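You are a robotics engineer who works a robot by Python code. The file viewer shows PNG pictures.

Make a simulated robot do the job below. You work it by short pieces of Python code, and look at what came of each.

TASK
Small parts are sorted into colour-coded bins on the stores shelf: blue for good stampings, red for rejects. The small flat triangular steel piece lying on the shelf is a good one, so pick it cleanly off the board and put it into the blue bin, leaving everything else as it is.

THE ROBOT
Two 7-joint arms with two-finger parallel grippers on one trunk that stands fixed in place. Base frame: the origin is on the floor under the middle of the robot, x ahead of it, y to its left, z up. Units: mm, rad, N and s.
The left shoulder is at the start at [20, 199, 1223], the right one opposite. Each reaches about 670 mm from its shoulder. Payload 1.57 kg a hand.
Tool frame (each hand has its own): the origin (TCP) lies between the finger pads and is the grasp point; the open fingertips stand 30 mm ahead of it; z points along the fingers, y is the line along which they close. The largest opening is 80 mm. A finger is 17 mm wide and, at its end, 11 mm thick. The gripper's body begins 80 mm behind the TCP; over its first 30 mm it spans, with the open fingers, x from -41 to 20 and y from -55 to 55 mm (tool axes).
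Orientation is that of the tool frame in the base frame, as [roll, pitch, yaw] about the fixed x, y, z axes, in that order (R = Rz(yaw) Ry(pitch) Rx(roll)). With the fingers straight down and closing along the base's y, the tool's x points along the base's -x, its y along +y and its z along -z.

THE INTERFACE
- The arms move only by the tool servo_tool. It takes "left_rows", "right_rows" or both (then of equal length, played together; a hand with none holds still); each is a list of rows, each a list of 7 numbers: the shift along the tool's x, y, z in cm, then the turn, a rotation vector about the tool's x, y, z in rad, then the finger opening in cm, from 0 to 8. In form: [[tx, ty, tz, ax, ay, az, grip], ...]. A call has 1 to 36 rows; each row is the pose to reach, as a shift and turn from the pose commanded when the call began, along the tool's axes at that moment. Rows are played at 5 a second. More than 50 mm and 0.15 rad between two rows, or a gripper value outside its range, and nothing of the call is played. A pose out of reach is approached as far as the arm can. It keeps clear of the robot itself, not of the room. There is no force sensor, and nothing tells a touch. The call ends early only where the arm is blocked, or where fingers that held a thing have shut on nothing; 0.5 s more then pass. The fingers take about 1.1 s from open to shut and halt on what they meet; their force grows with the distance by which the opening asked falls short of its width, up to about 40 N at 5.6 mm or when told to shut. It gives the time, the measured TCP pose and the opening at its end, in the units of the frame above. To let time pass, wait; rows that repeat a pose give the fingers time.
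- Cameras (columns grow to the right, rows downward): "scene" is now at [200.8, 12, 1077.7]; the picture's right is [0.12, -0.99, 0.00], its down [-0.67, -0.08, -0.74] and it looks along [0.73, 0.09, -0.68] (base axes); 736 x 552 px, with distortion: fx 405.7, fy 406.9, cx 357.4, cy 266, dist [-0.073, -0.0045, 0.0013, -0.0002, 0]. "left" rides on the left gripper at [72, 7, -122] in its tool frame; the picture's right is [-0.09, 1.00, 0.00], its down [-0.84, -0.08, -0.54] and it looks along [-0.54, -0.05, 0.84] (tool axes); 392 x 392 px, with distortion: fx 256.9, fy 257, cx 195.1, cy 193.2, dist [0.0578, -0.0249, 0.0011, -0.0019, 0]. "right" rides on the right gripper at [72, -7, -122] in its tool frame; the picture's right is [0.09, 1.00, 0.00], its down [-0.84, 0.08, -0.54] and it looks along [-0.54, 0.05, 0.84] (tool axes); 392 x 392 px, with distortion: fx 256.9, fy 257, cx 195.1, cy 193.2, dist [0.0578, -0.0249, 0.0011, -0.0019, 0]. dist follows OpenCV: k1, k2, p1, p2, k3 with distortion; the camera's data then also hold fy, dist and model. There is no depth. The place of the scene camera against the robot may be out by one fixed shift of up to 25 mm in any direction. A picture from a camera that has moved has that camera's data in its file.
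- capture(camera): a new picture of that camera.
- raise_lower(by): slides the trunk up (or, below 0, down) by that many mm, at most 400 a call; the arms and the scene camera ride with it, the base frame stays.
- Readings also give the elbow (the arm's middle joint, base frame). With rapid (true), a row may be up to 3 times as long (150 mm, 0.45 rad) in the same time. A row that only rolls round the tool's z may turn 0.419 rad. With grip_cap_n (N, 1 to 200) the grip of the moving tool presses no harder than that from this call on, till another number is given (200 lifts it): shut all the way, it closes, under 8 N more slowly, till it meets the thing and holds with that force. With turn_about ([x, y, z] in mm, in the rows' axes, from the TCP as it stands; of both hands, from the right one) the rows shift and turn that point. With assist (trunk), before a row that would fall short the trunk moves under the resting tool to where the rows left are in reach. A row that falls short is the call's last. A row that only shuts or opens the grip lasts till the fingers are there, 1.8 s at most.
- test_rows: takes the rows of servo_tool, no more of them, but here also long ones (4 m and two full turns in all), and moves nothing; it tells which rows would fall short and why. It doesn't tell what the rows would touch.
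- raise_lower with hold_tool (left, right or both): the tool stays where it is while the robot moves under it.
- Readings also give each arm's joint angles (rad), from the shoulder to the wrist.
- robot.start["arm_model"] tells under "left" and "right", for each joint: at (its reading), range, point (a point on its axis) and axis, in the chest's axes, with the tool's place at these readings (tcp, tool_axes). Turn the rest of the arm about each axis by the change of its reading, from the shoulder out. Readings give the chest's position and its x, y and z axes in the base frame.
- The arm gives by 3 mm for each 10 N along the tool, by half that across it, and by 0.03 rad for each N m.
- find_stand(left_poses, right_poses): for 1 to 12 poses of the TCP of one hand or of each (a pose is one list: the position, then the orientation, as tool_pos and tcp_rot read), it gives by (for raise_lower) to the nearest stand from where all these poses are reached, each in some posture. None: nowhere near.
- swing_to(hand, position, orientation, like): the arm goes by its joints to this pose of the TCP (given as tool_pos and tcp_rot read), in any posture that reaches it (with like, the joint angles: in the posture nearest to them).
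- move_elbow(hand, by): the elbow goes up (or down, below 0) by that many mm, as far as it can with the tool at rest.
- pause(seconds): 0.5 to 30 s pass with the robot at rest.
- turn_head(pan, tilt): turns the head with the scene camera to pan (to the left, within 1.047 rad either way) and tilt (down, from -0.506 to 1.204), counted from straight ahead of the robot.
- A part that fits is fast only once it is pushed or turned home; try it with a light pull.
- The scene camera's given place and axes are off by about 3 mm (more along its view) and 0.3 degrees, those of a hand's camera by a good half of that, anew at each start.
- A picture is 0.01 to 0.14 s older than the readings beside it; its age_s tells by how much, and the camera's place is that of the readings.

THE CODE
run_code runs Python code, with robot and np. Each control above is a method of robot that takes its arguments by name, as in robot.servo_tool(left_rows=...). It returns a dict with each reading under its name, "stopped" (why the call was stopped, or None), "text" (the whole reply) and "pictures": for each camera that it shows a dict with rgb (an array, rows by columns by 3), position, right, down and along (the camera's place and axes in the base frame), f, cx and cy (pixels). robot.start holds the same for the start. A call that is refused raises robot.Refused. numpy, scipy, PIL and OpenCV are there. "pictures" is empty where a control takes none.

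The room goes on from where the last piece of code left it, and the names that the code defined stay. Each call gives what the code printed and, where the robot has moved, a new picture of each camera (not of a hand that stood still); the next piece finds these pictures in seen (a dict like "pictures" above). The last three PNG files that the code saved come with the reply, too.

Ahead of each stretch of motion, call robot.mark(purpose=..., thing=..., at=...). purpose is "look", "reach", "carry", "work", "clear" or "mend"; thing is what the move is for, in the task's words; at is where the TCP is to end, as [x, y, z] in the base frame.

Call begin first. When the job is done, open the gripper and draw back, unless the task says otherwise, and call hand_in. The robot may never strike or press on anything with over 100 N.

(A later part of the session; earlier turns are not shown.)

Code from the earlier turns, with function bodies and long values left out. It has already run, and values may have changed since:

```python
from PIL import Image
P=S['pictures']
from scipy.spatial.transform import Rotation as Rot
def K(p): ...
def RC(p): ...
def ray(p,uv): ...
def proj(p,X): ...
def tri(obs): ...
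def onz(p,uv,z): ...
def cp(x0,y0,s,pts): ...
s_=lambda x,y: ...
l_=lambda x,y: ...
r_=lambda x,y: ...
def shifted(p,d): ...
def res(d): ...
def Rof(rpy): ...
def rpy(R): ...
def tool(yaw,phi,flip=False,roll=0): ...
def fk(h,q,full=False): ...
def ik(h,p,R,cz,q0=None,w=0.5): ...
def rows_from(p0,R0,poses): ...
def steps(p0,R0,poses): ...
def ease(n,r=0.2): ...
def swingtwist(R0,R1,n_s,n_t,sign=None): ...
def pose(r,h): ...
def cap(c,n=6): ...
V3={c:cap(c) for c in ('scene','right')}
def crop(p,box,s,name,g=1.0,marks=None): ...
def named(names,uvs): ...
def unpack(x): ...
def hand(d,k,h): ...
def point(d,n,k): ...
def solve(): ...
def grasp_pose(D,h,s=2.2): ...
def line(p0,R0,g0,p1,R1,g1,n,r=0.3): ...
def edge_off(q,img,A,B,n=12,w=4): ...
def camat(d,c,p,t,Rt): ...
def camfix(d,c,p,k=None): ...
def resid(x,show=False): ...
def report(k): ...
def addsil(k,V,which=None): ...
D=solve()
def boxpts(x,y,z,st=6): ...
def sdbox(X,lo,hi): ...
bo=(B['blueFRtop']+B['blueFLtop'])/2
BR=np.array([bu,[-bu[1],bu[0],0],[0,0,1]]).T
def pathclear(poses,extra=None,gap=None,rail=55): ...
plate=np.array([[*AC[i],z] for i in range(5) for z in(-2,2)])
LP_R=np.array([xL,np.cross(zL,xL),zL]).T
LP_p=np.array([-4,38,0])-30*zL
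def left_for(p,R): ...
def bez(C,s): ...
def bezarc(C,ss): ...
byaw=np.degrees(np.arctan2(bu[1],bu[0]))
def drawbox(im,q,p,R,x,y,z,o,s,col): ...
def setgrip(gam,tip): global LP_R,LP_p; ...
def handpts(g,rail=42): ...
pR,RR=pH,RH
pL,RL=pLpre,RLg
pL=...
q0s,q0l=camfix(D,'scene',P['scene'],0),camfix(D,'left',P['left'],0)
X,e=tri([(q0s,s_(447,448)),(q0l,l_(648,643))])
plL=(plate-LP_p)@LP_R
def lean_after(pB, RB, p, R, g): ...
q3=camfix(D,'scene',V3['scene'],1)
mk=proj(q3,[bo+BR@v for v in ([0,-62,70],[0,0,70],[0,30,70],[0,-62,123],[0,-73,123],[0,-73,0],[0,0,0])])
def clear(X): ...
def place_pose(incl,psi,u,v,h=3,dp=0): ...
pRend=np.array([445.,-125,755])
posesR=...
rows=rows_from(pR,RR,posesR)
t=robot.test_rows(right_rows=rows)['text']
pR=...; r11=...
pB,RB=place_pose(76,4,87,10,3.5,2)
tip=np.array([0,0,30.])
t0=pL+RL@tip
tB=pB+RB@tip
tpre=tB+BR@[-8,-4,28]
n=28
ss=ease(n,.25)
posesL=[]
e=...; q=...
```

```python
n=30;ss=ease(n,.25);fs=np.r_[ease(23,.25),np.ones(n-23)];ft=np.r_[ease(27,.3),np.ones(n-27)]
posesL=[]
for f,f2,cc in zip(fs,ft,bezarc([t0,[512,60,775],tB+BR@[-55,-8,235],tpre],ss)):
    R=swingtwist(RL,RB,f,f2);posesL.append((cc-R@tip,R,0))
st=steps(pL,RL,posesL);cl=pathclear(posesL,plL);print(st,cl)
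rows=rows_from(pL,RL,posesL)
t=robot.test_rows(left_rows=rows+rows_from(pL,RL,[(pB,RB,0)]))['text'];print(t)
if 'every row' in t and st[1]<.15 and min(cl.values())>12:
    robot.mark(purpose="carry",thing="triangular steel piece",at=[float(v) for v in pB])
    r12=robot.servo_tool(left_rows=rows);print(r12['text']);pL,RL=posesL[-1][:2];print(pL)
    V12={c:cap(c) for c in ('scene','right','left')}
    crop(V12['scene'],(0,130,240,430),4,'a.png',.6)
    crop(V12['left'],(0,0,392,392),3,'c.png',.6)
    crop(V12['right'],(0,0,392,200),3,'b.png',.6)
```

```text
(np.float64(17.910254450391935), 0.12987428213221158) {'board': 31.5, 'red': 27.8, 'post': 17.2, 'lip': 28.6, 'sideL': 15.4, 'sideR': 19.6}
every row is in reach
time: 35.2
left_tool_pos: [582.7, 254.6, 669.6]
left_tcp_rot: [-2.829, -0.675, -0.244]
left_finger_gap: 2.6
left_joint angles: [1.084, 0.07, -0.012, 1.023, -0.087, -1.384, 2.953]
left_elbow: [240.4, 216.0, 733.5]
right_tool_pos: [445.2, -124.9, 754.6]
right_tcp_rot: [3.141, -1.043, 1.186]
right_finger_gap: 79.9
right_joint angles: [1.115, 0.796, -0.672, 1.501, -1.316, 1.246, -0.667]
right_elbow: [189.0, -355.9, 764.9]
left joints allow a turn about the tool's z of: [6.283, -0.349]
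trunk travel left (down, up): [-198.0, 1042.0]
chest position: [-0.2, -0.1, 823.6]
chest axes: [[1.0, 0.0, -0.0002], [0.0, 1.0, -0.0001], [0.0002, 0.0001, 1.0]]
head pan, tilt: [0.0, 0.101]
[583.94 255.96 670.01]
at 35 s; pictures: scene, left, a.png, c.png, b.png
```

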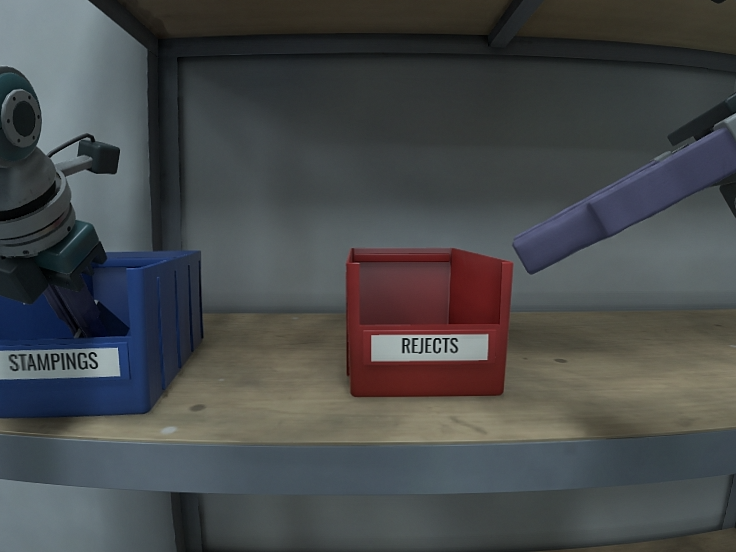

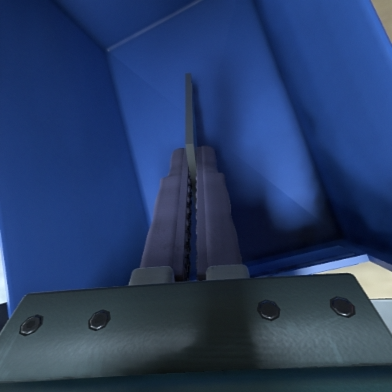

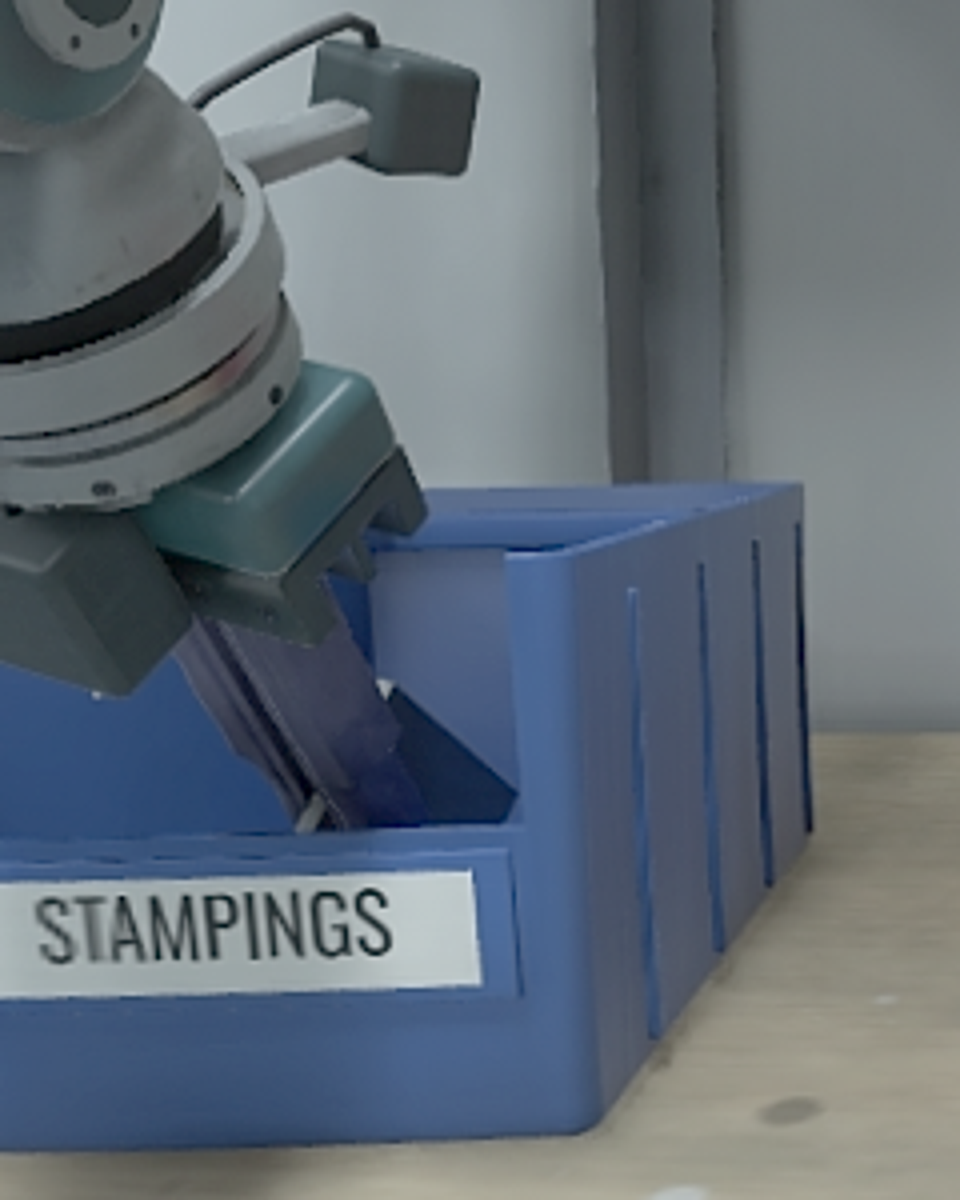

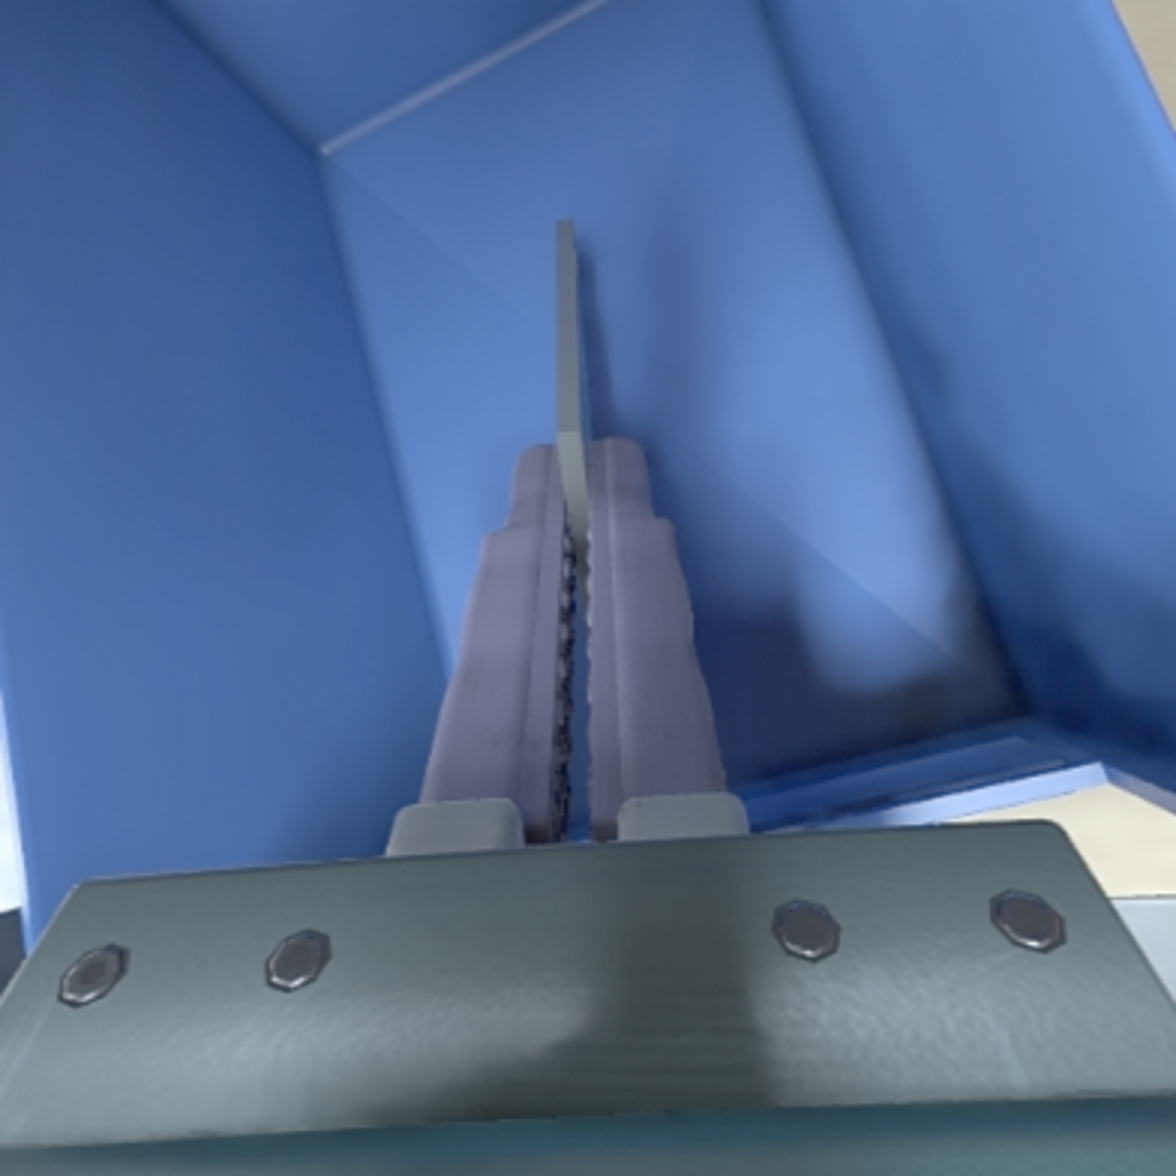

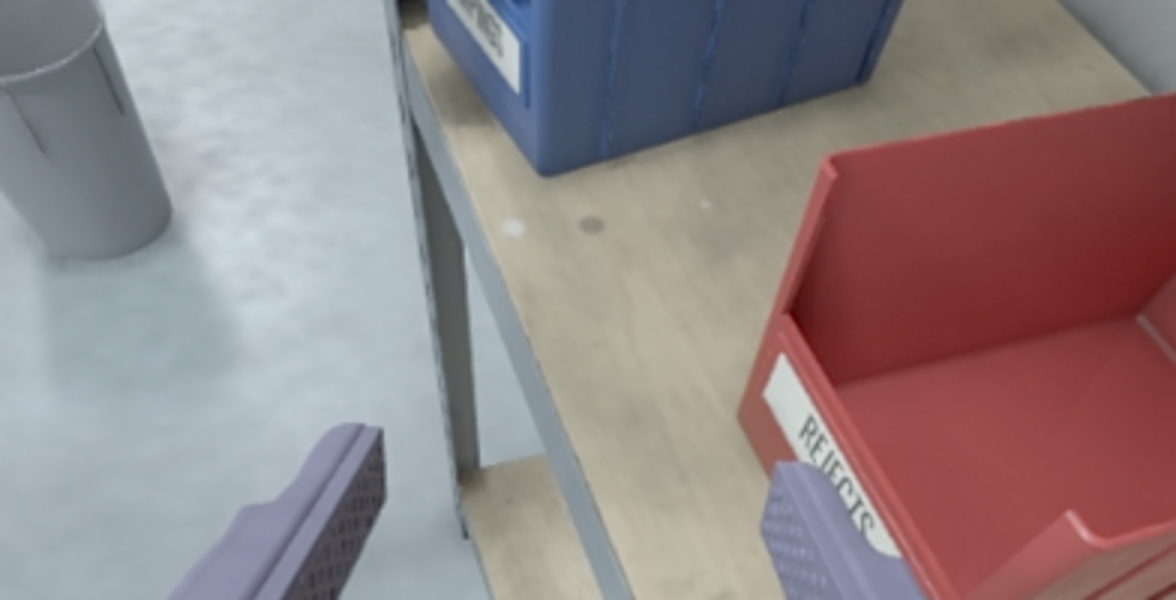

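```python
pLm=(pL+pose(r12,'left')[0])/2
qL=camat(D,'left',V12['left'],pLm,RL)
X,e=tri([(q0s,s_(447,448)),(q0l,l_(648,643)),(qL,cp(0,0,3,[(324,152)])[0])]);print('floor corner',(X-bo)@BR,e)
X,e=tri([(q0s,s_(654,655)),(q0l,l_(153,370)),(q3,cp(0,240,5,[(632,147)])[0])]);print('post top in',(X-bo)@BR,e)
X,e=tri([(qL,cp(0,0,3,[(1102,763)])[0]),(q3,cp(0,240,5,[(652,485)])[0])]);print('lip right',(X-bo)@BR,e)
print(Rot.from_matrix(RL.T@pose(r12,'left')[1]).as_rotvec()*1000)
pB0,RB0=place_pose(76,4,87,10,3.5,0)
def rel(g,sh,dyaw,up):
    R=Rot.from_rotvec([0,0,np.radians(dyaw)]).as_matrix()@RB;return tB+BR@[0,-sh,up]-R@tip,R,g/10
REL=[rel(13,0,0,0),rel(22,2,-.7,1),rel(31,5,-1.7,1.5),rel(40,9,-3,2),rel(48,13,-4.3,2.5),rel(54,17,-5.6,3),rel(54,21,-7,3),rel(54,25,-8.5,3),rel(54,28,-10,3)]
for p,R,g in REL: print(g,lean_after(pB0,RB0,p,R,g*10),pathclear([(p,R,g)]))
print(robot.test_rows(left_rows=rows_from(pL,RL,[(pB,RB,0)]+REL))['text'])
```

```text
floor corner [221.34  65.21   8.94] [0.511516634313677, 0.8123380283523876, 0.83619715496026]
post top in [ -1.77 -62.85 124.48] [0.970592709655996, 1.050312580788216, 0.793542292457775]
lip right [  1.46 -61.57  68.93] [1.0505650971420988, 1.0505650971420188]
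[-2.5   2.74  0.27]
1.3 (71.0, 8.2) {'board': 11.5, 'red': 198.7, 'post': 11.9, 'lip': 11.7, 'sideL': 11.3, 'sideR': 19.5}
2.2 (63.3, 8.1) {'board': 11.4, 'red': 197.8, 'post': 12.8, 'lip': 12.1, 'sideL': 12.4, 'sideR': 18.6}
3.1 (54.9, 7.5) {'board': 10.8, 'red': 196.4, 'post': 14.3, 'lip': 10.7, 'sideL': 14.0, 'sideR': 17.2}
4.0 (45.9, 6.9) {'board': 10.2, 'red': 193.5, 'post': 16.4, 'lip': 9.3, 'sideL': 16.1, 'sideR': 15.2}
4.8 (38.0, 6.4) {'board': 9.8, 'red': 190.3, 'post': 18.4, 'lip': 8.1, 'sideL': 18.2, 'sideR': 13.1}
5.4 (29.8, 6.2) {'board': 9.5, 'red': 187.1, 'post': 20.5, 'lip': 7.3, 'sideL': 20.1, 'sideR': 11.0}
5.4 (23.6, 6.2) {'board': 9.5, 'red': 183.9, 'post': 22.5, 'lip': 6.7, 'sideL': 22.0, 'sideR': 9.0}
5.4 (17.1, 6.2) {'board': 9.5, 'red': 180.8, 'post': 24.3, 'lip': 6.3, 'sideL': 23.5, 'sideR': 7.1}
5.4 (11.3, 6.2) {'board': 9.5, 'red': 178.6, 'post': 25.2, 'lip': 5.8, 'sideL': 24.1, 'sideR': 6.2}
every row is in reach
at 35 s; pictures: scene
```

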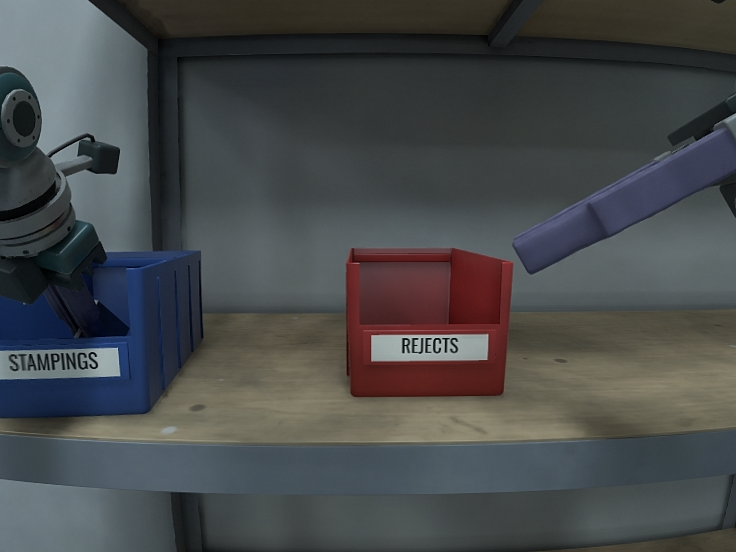

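```python
pB,RB=place_pose(76,4,88,11,7,2);tB=pB+RB@tip
down=line(pL,RL,0,pB,RB,0,6,.4)
REL=[rel(13,0,0,0),rel(22,1,-.4,.5),rel(31,4,-1.4,1),rel(40,8,-2.8,1.5),rel(48,13,-4.5,2),rel(54,18,-6.3,2.5),rel(54,23,-8.2,2.5),rel(54,27,-9.8,2.5)]
print(pathclear(down),pathclear(REL))
t=robot.test_rows(left_rows=rows_from(pL,RL,down+REL))['text'];print(t)
if 'every row' in t:
    r13=robot.servo_tool(left_rows=rows_from(pL,RL,down));print(r13['stopped'],r13['left_tool_pos'],pB,r13['left_finger_gap']);pL,RL=pB,RB
    crop(cap('left',3),(0,0,392,392),3,'a.png',.6)
    if r13['stopped'] is None and np.linalg.norm(pose(r13,'left')[0]-pB)<4:
        robot.mark(purpose="clear",thing="triangular steel piece",at=[float(v) for v in REL[-1][0]])
        r14=robot.servo_tool(left_rows=rows_from(pL,RL,REL));print(r14['text']);pL,RL=REL[-1][:2]
        V14={'left':cap('left',3)}
        crop(V14['left'],(0,0,392,392),3,'b.png',.6)
```

```text
{'board': 16.1, 'red': 196.2, 'post': 10.7, 'lip': 14.2, 'sideL': 10.4, 'sideR': 19.8} {'board': 12.5, 'red': 181.5, 'post': 10.7, 'lip': 8.3, 'sideL': 10.4, 'sideR': 8.0}
every row is in reach
None [590.4, 262.5, 643.7] [591.97 262.4  645.51] 2.6
time: 39.3
left_tool_pos: [595.2, 239.6, 646.7]
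left_tcp_rot: [-2.825, -0.674, -0.408]
left_finger_gap: 54.0
left_joint angles: [1.093, 0.012, 0.138, 0.908, -0.089, -1.26, 2.717]
left_elbow: [243.5, 203.9, 735.8]
right_tool_pos: [445.5, -124.8, 754.8]
right_tcp_rot: [3.141, -1.043, 1.186]
right_finger_gap: 79.9
right_joint angles: [1.114, 0.796, -0.672, 1.501, -1.316, 1.246, -0.667]
right_elbow: [189.0, -355.9, 764.9]
left joints allow a turn about the tool's z of: [6.283, -0.524]
trunk travel left (down, up): [-198.0, 1042.0]
chest position: [-0.0, 0.1, 823.9]
chest axes: [[1.0, 0.0, 0.0], [0.0, 1.0, 0.0001], [0.0, -0.0001, 1.0]]
head pan, tilt: [0.0, 0.101]
at 39 s; pictures: scene, left, a.png, b.png
```

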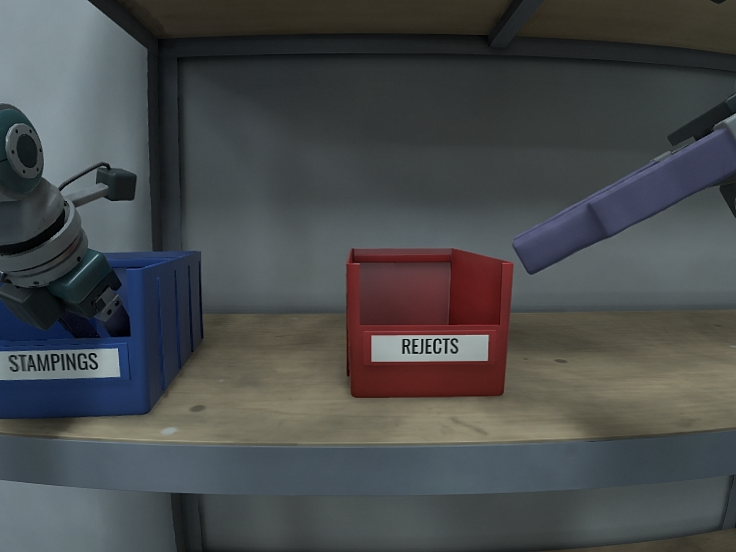

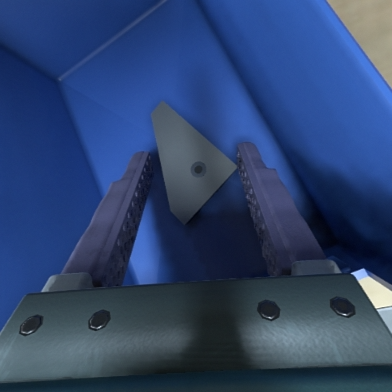

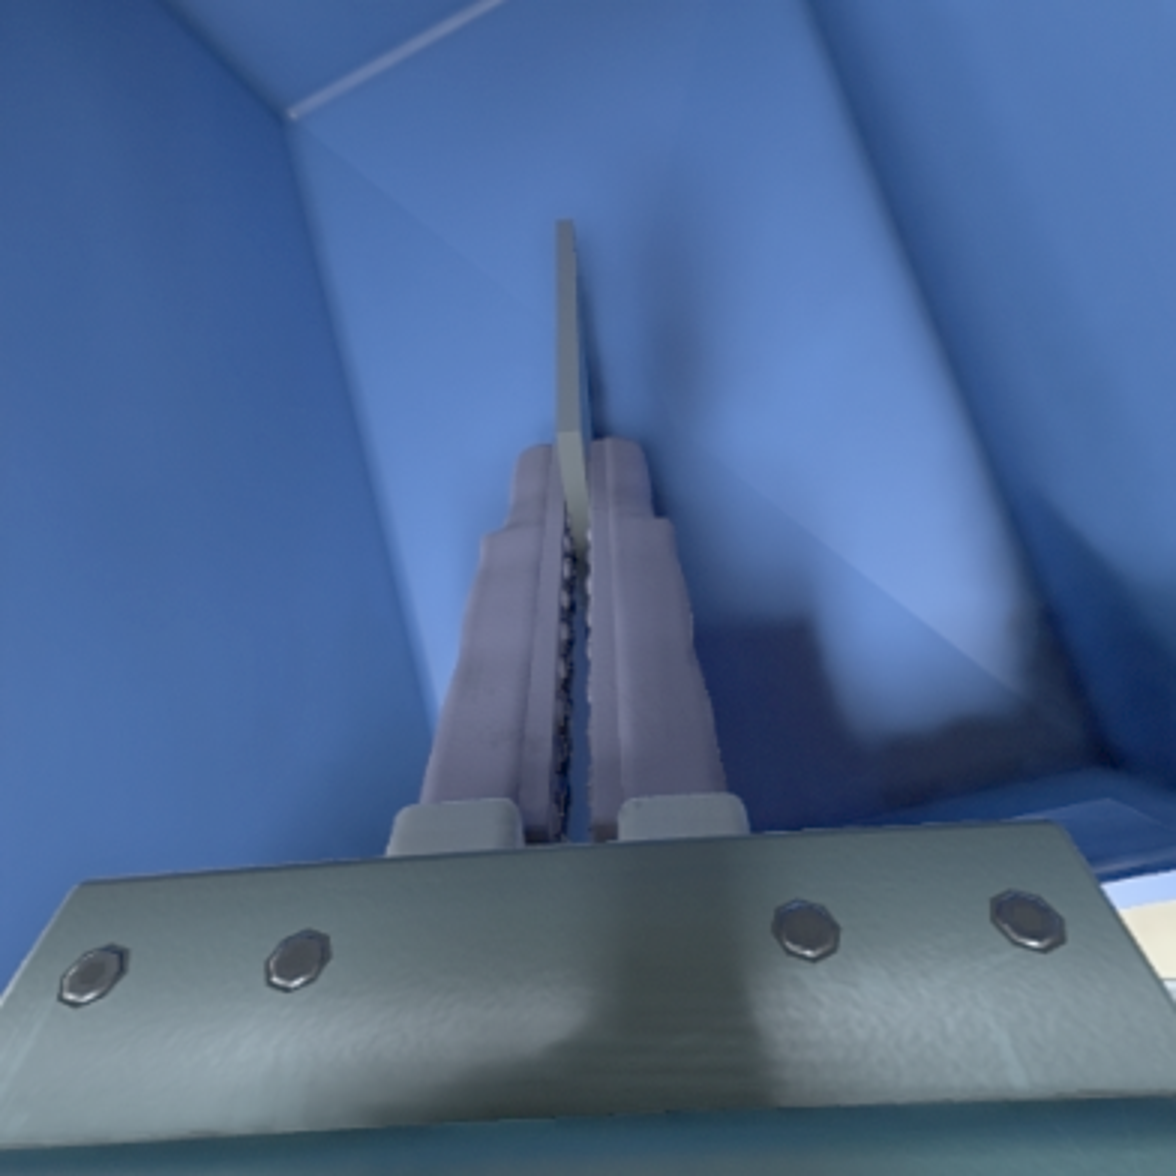

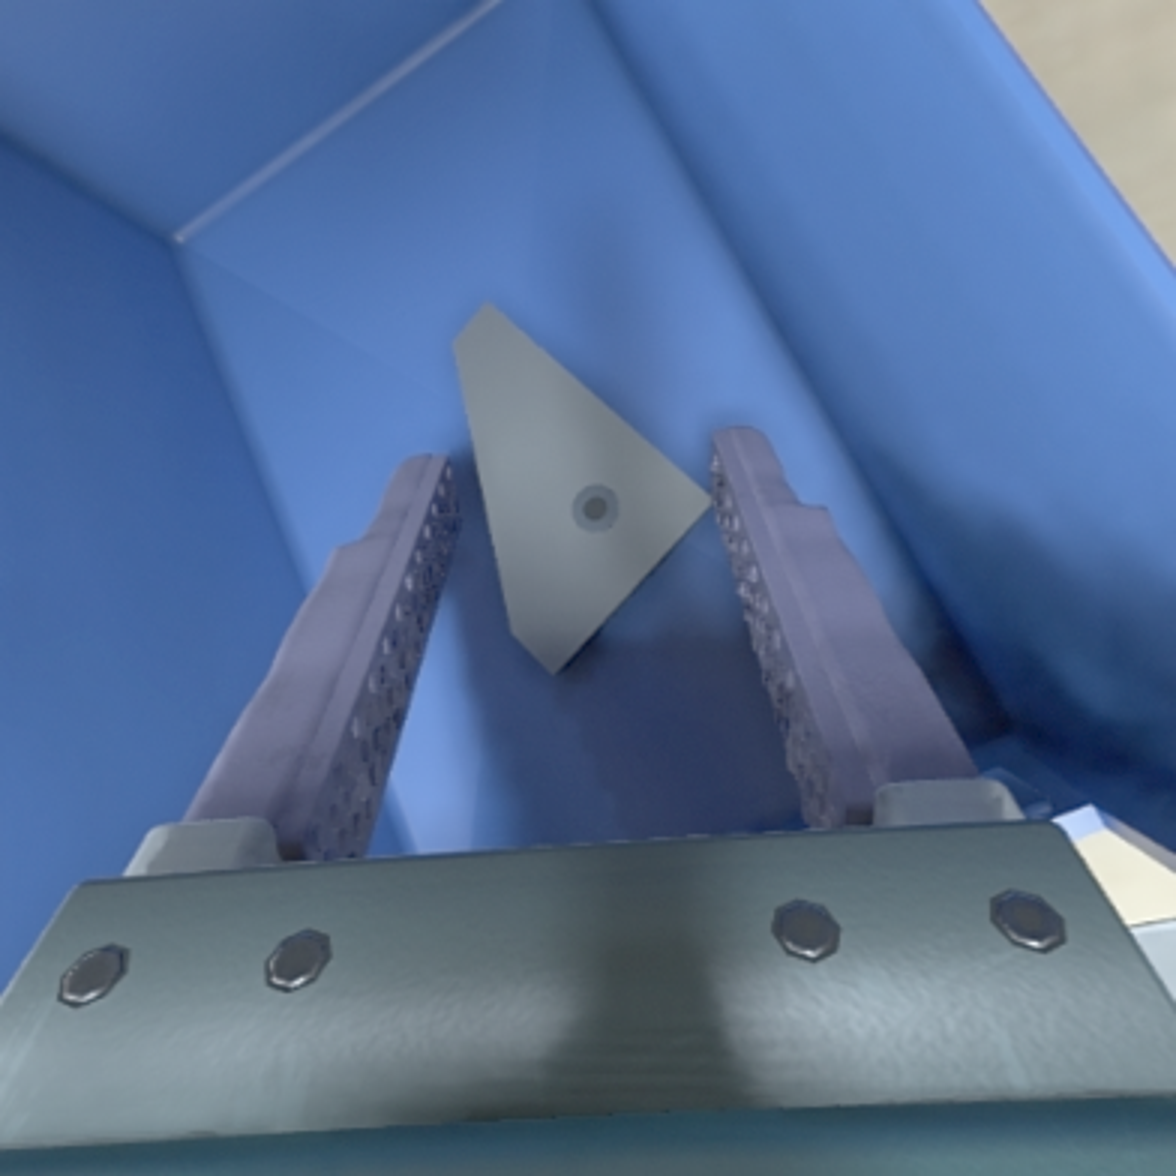

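```python
qL=camat(D,'left',V14['left'],*pose(r14,'left'))
uv=cp(0,0,3,[(712,499),(556,675),(510,630),(453,345),(488,303),(595,508)])
Xs=np.array([onz(qL,u,D['zb']+9) for u in uv]);print((Xs-bo)@BR,[float(np.linalg.norm(Xs[i]-Xs[(i+1)%5]).round(1)) for i in range(5)])
pend=np.array([470.,228,795])
ps=bezarc([pL,pL-70*RL[:,2]+[0,1,22],pend],ease(13,.3))
posesL=[(p,RL,g) for p,g in zip(ps,[5.4]*9+[6.3,7.2,8,8])]
cl=pathclear(posesL);print(cl)
rows=rows_from(pL,RL,posesL);t=robot.test_rows(left_rows=rows)['text'];print(t)
if 'every row' in t and min(cl.values())>6:
    robot.mark(purpose="clear",thing="blue bin",at=[float(v) for v in pend])
    r15=robot.servo_tool(left_rows=rows);print(r15['text']);pL=pend
    V15={c:cap(c,3) for c in ('scene','left')}
    crop(V15['left'],(0,0,392,392),3,'a.png',.7)
    Image.fromarray(np.vstack([V3['scene']['rgb'][230:450],V15['scene']['rgb'][230:450]])).resize((1472,880),Image.BICUBIC).save('b.png')
```

```text
[[ 74.   -36.46   9.  ]
 [ 54.38  14.56   9.  ]
 [ 69.22  20.58   9.  ]
 [142.54   3.54   9.  ]
 [147.16  -9.47   9.  ]
 [ 85.72 -11.29   9.  ]] [54.7, 16.0, 75.3, 13.8, 78.0]
{'board': 14.8, 'red': 182.2, 'post': 23.4, 'lip': 8.9, 'sideL': 22.5, 'sideR': 8.1}
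every row is in reach
time: 42.4
left_tool_pos: [471.8, 228.3, 793.3]
left_tcp_rot: [-2.824, -0.671, -0.413]
left_finger_gap: 79.5
left_joint angles: [1.216, -0.34, 0.419, 1.745, -0.586, -2.009, 2.292]
left_elbow: [243.4, 128.6, 767.1]
right_tool_pos: [445.5, -124.8, 754.8]
right_tcp_rot: [3.141, -1.043, 1.186]
right_finger_gap: 79.9
right_joint angles: [1.114, 0.796, -0.672, 1.501, -1.316, 1.246, -0.668]
right_elbow: [189.0, -355.9, 764.9]
left joints allow a turn about the tool's z of: [5.236, -0.698]
trunk travel left (down, up): [-198.0, 1042.0]
chest position: [-0.0, 0.1, 824.0]
chest axes: [[1.0, 0.0, 0.0], [0.0, 1.0, 0.0001], [0.0, -0.0001, 1.0]]
head pan, tilt: [0.0, 0.101]
at 42 s; pictures: scene, left, a.png, b.png
```

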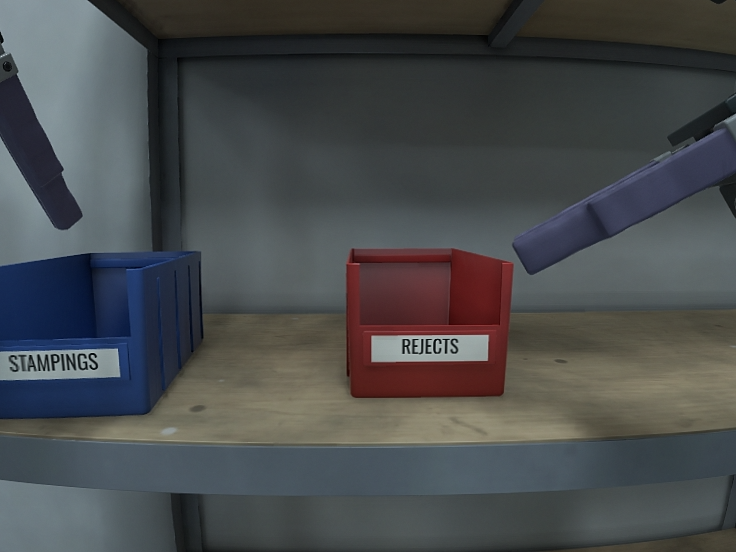

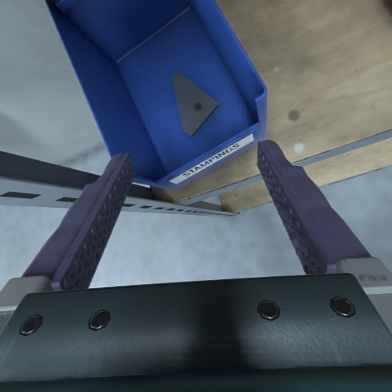

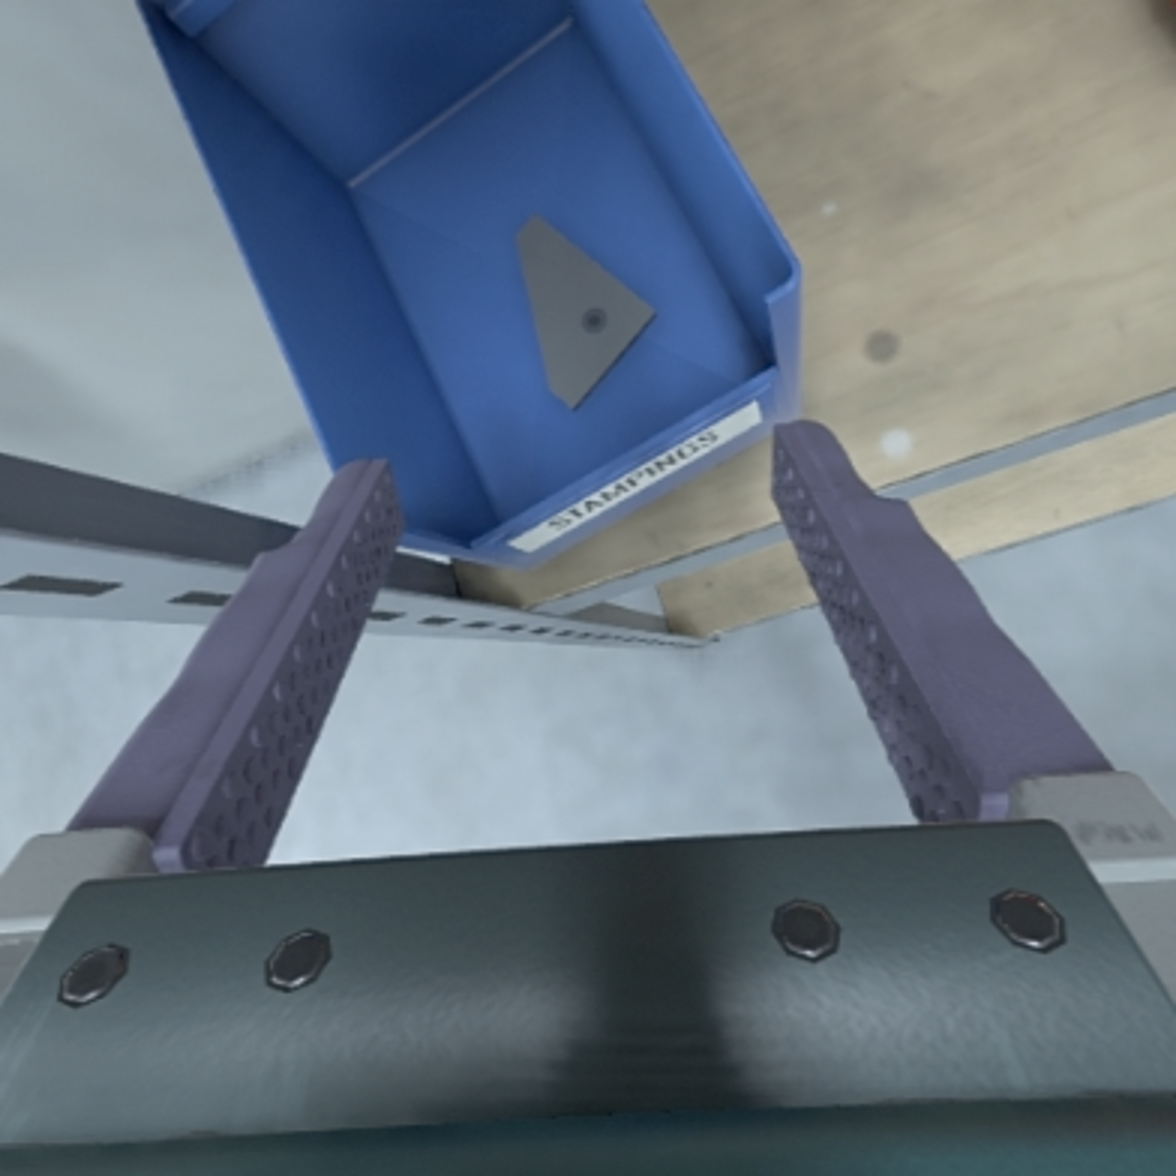

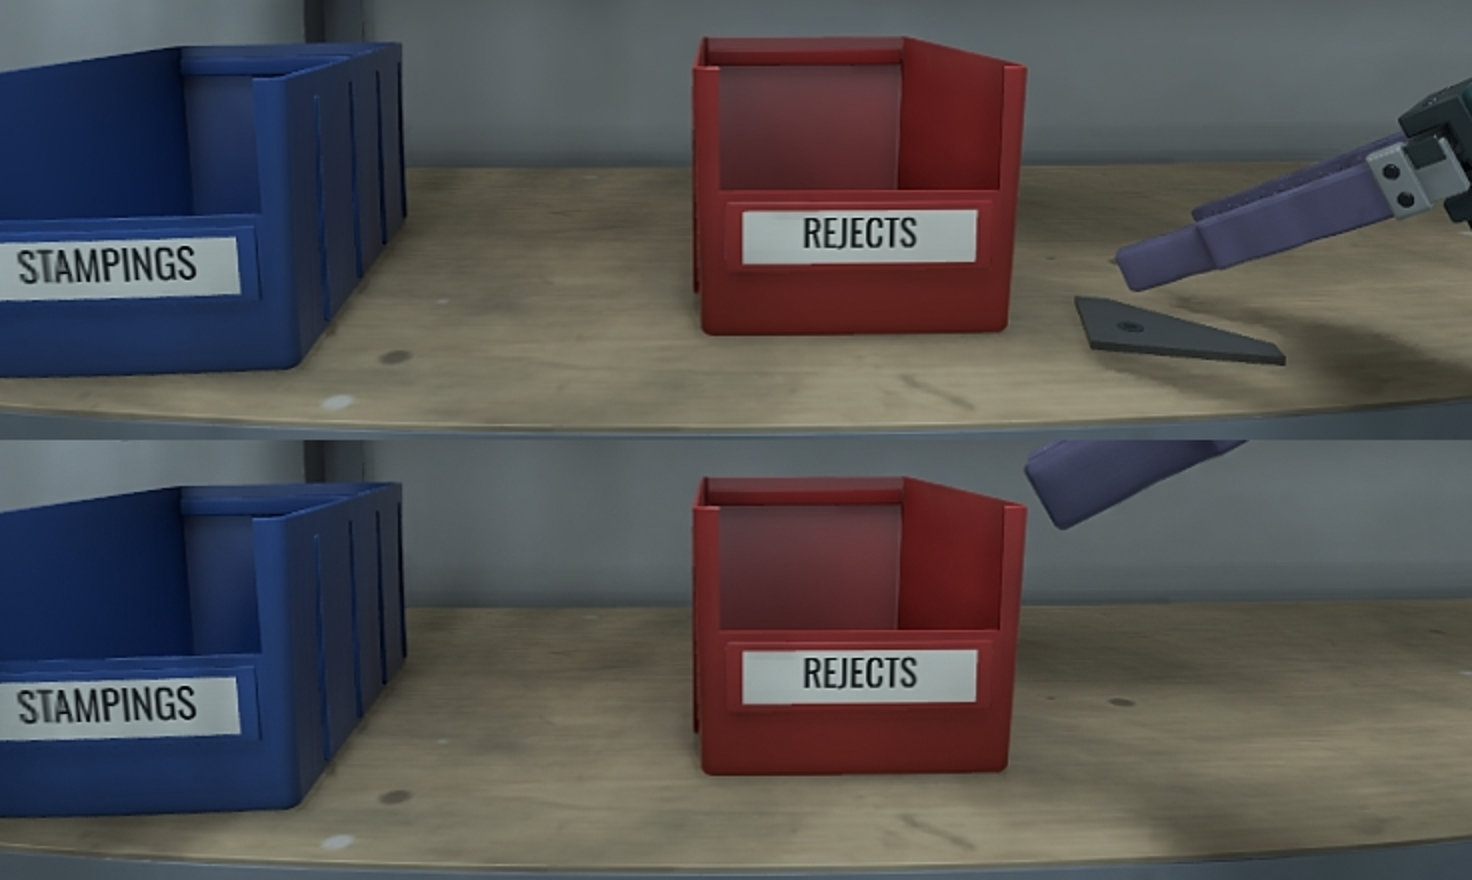

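Request:
hand_in()

```text
Handed in.
```

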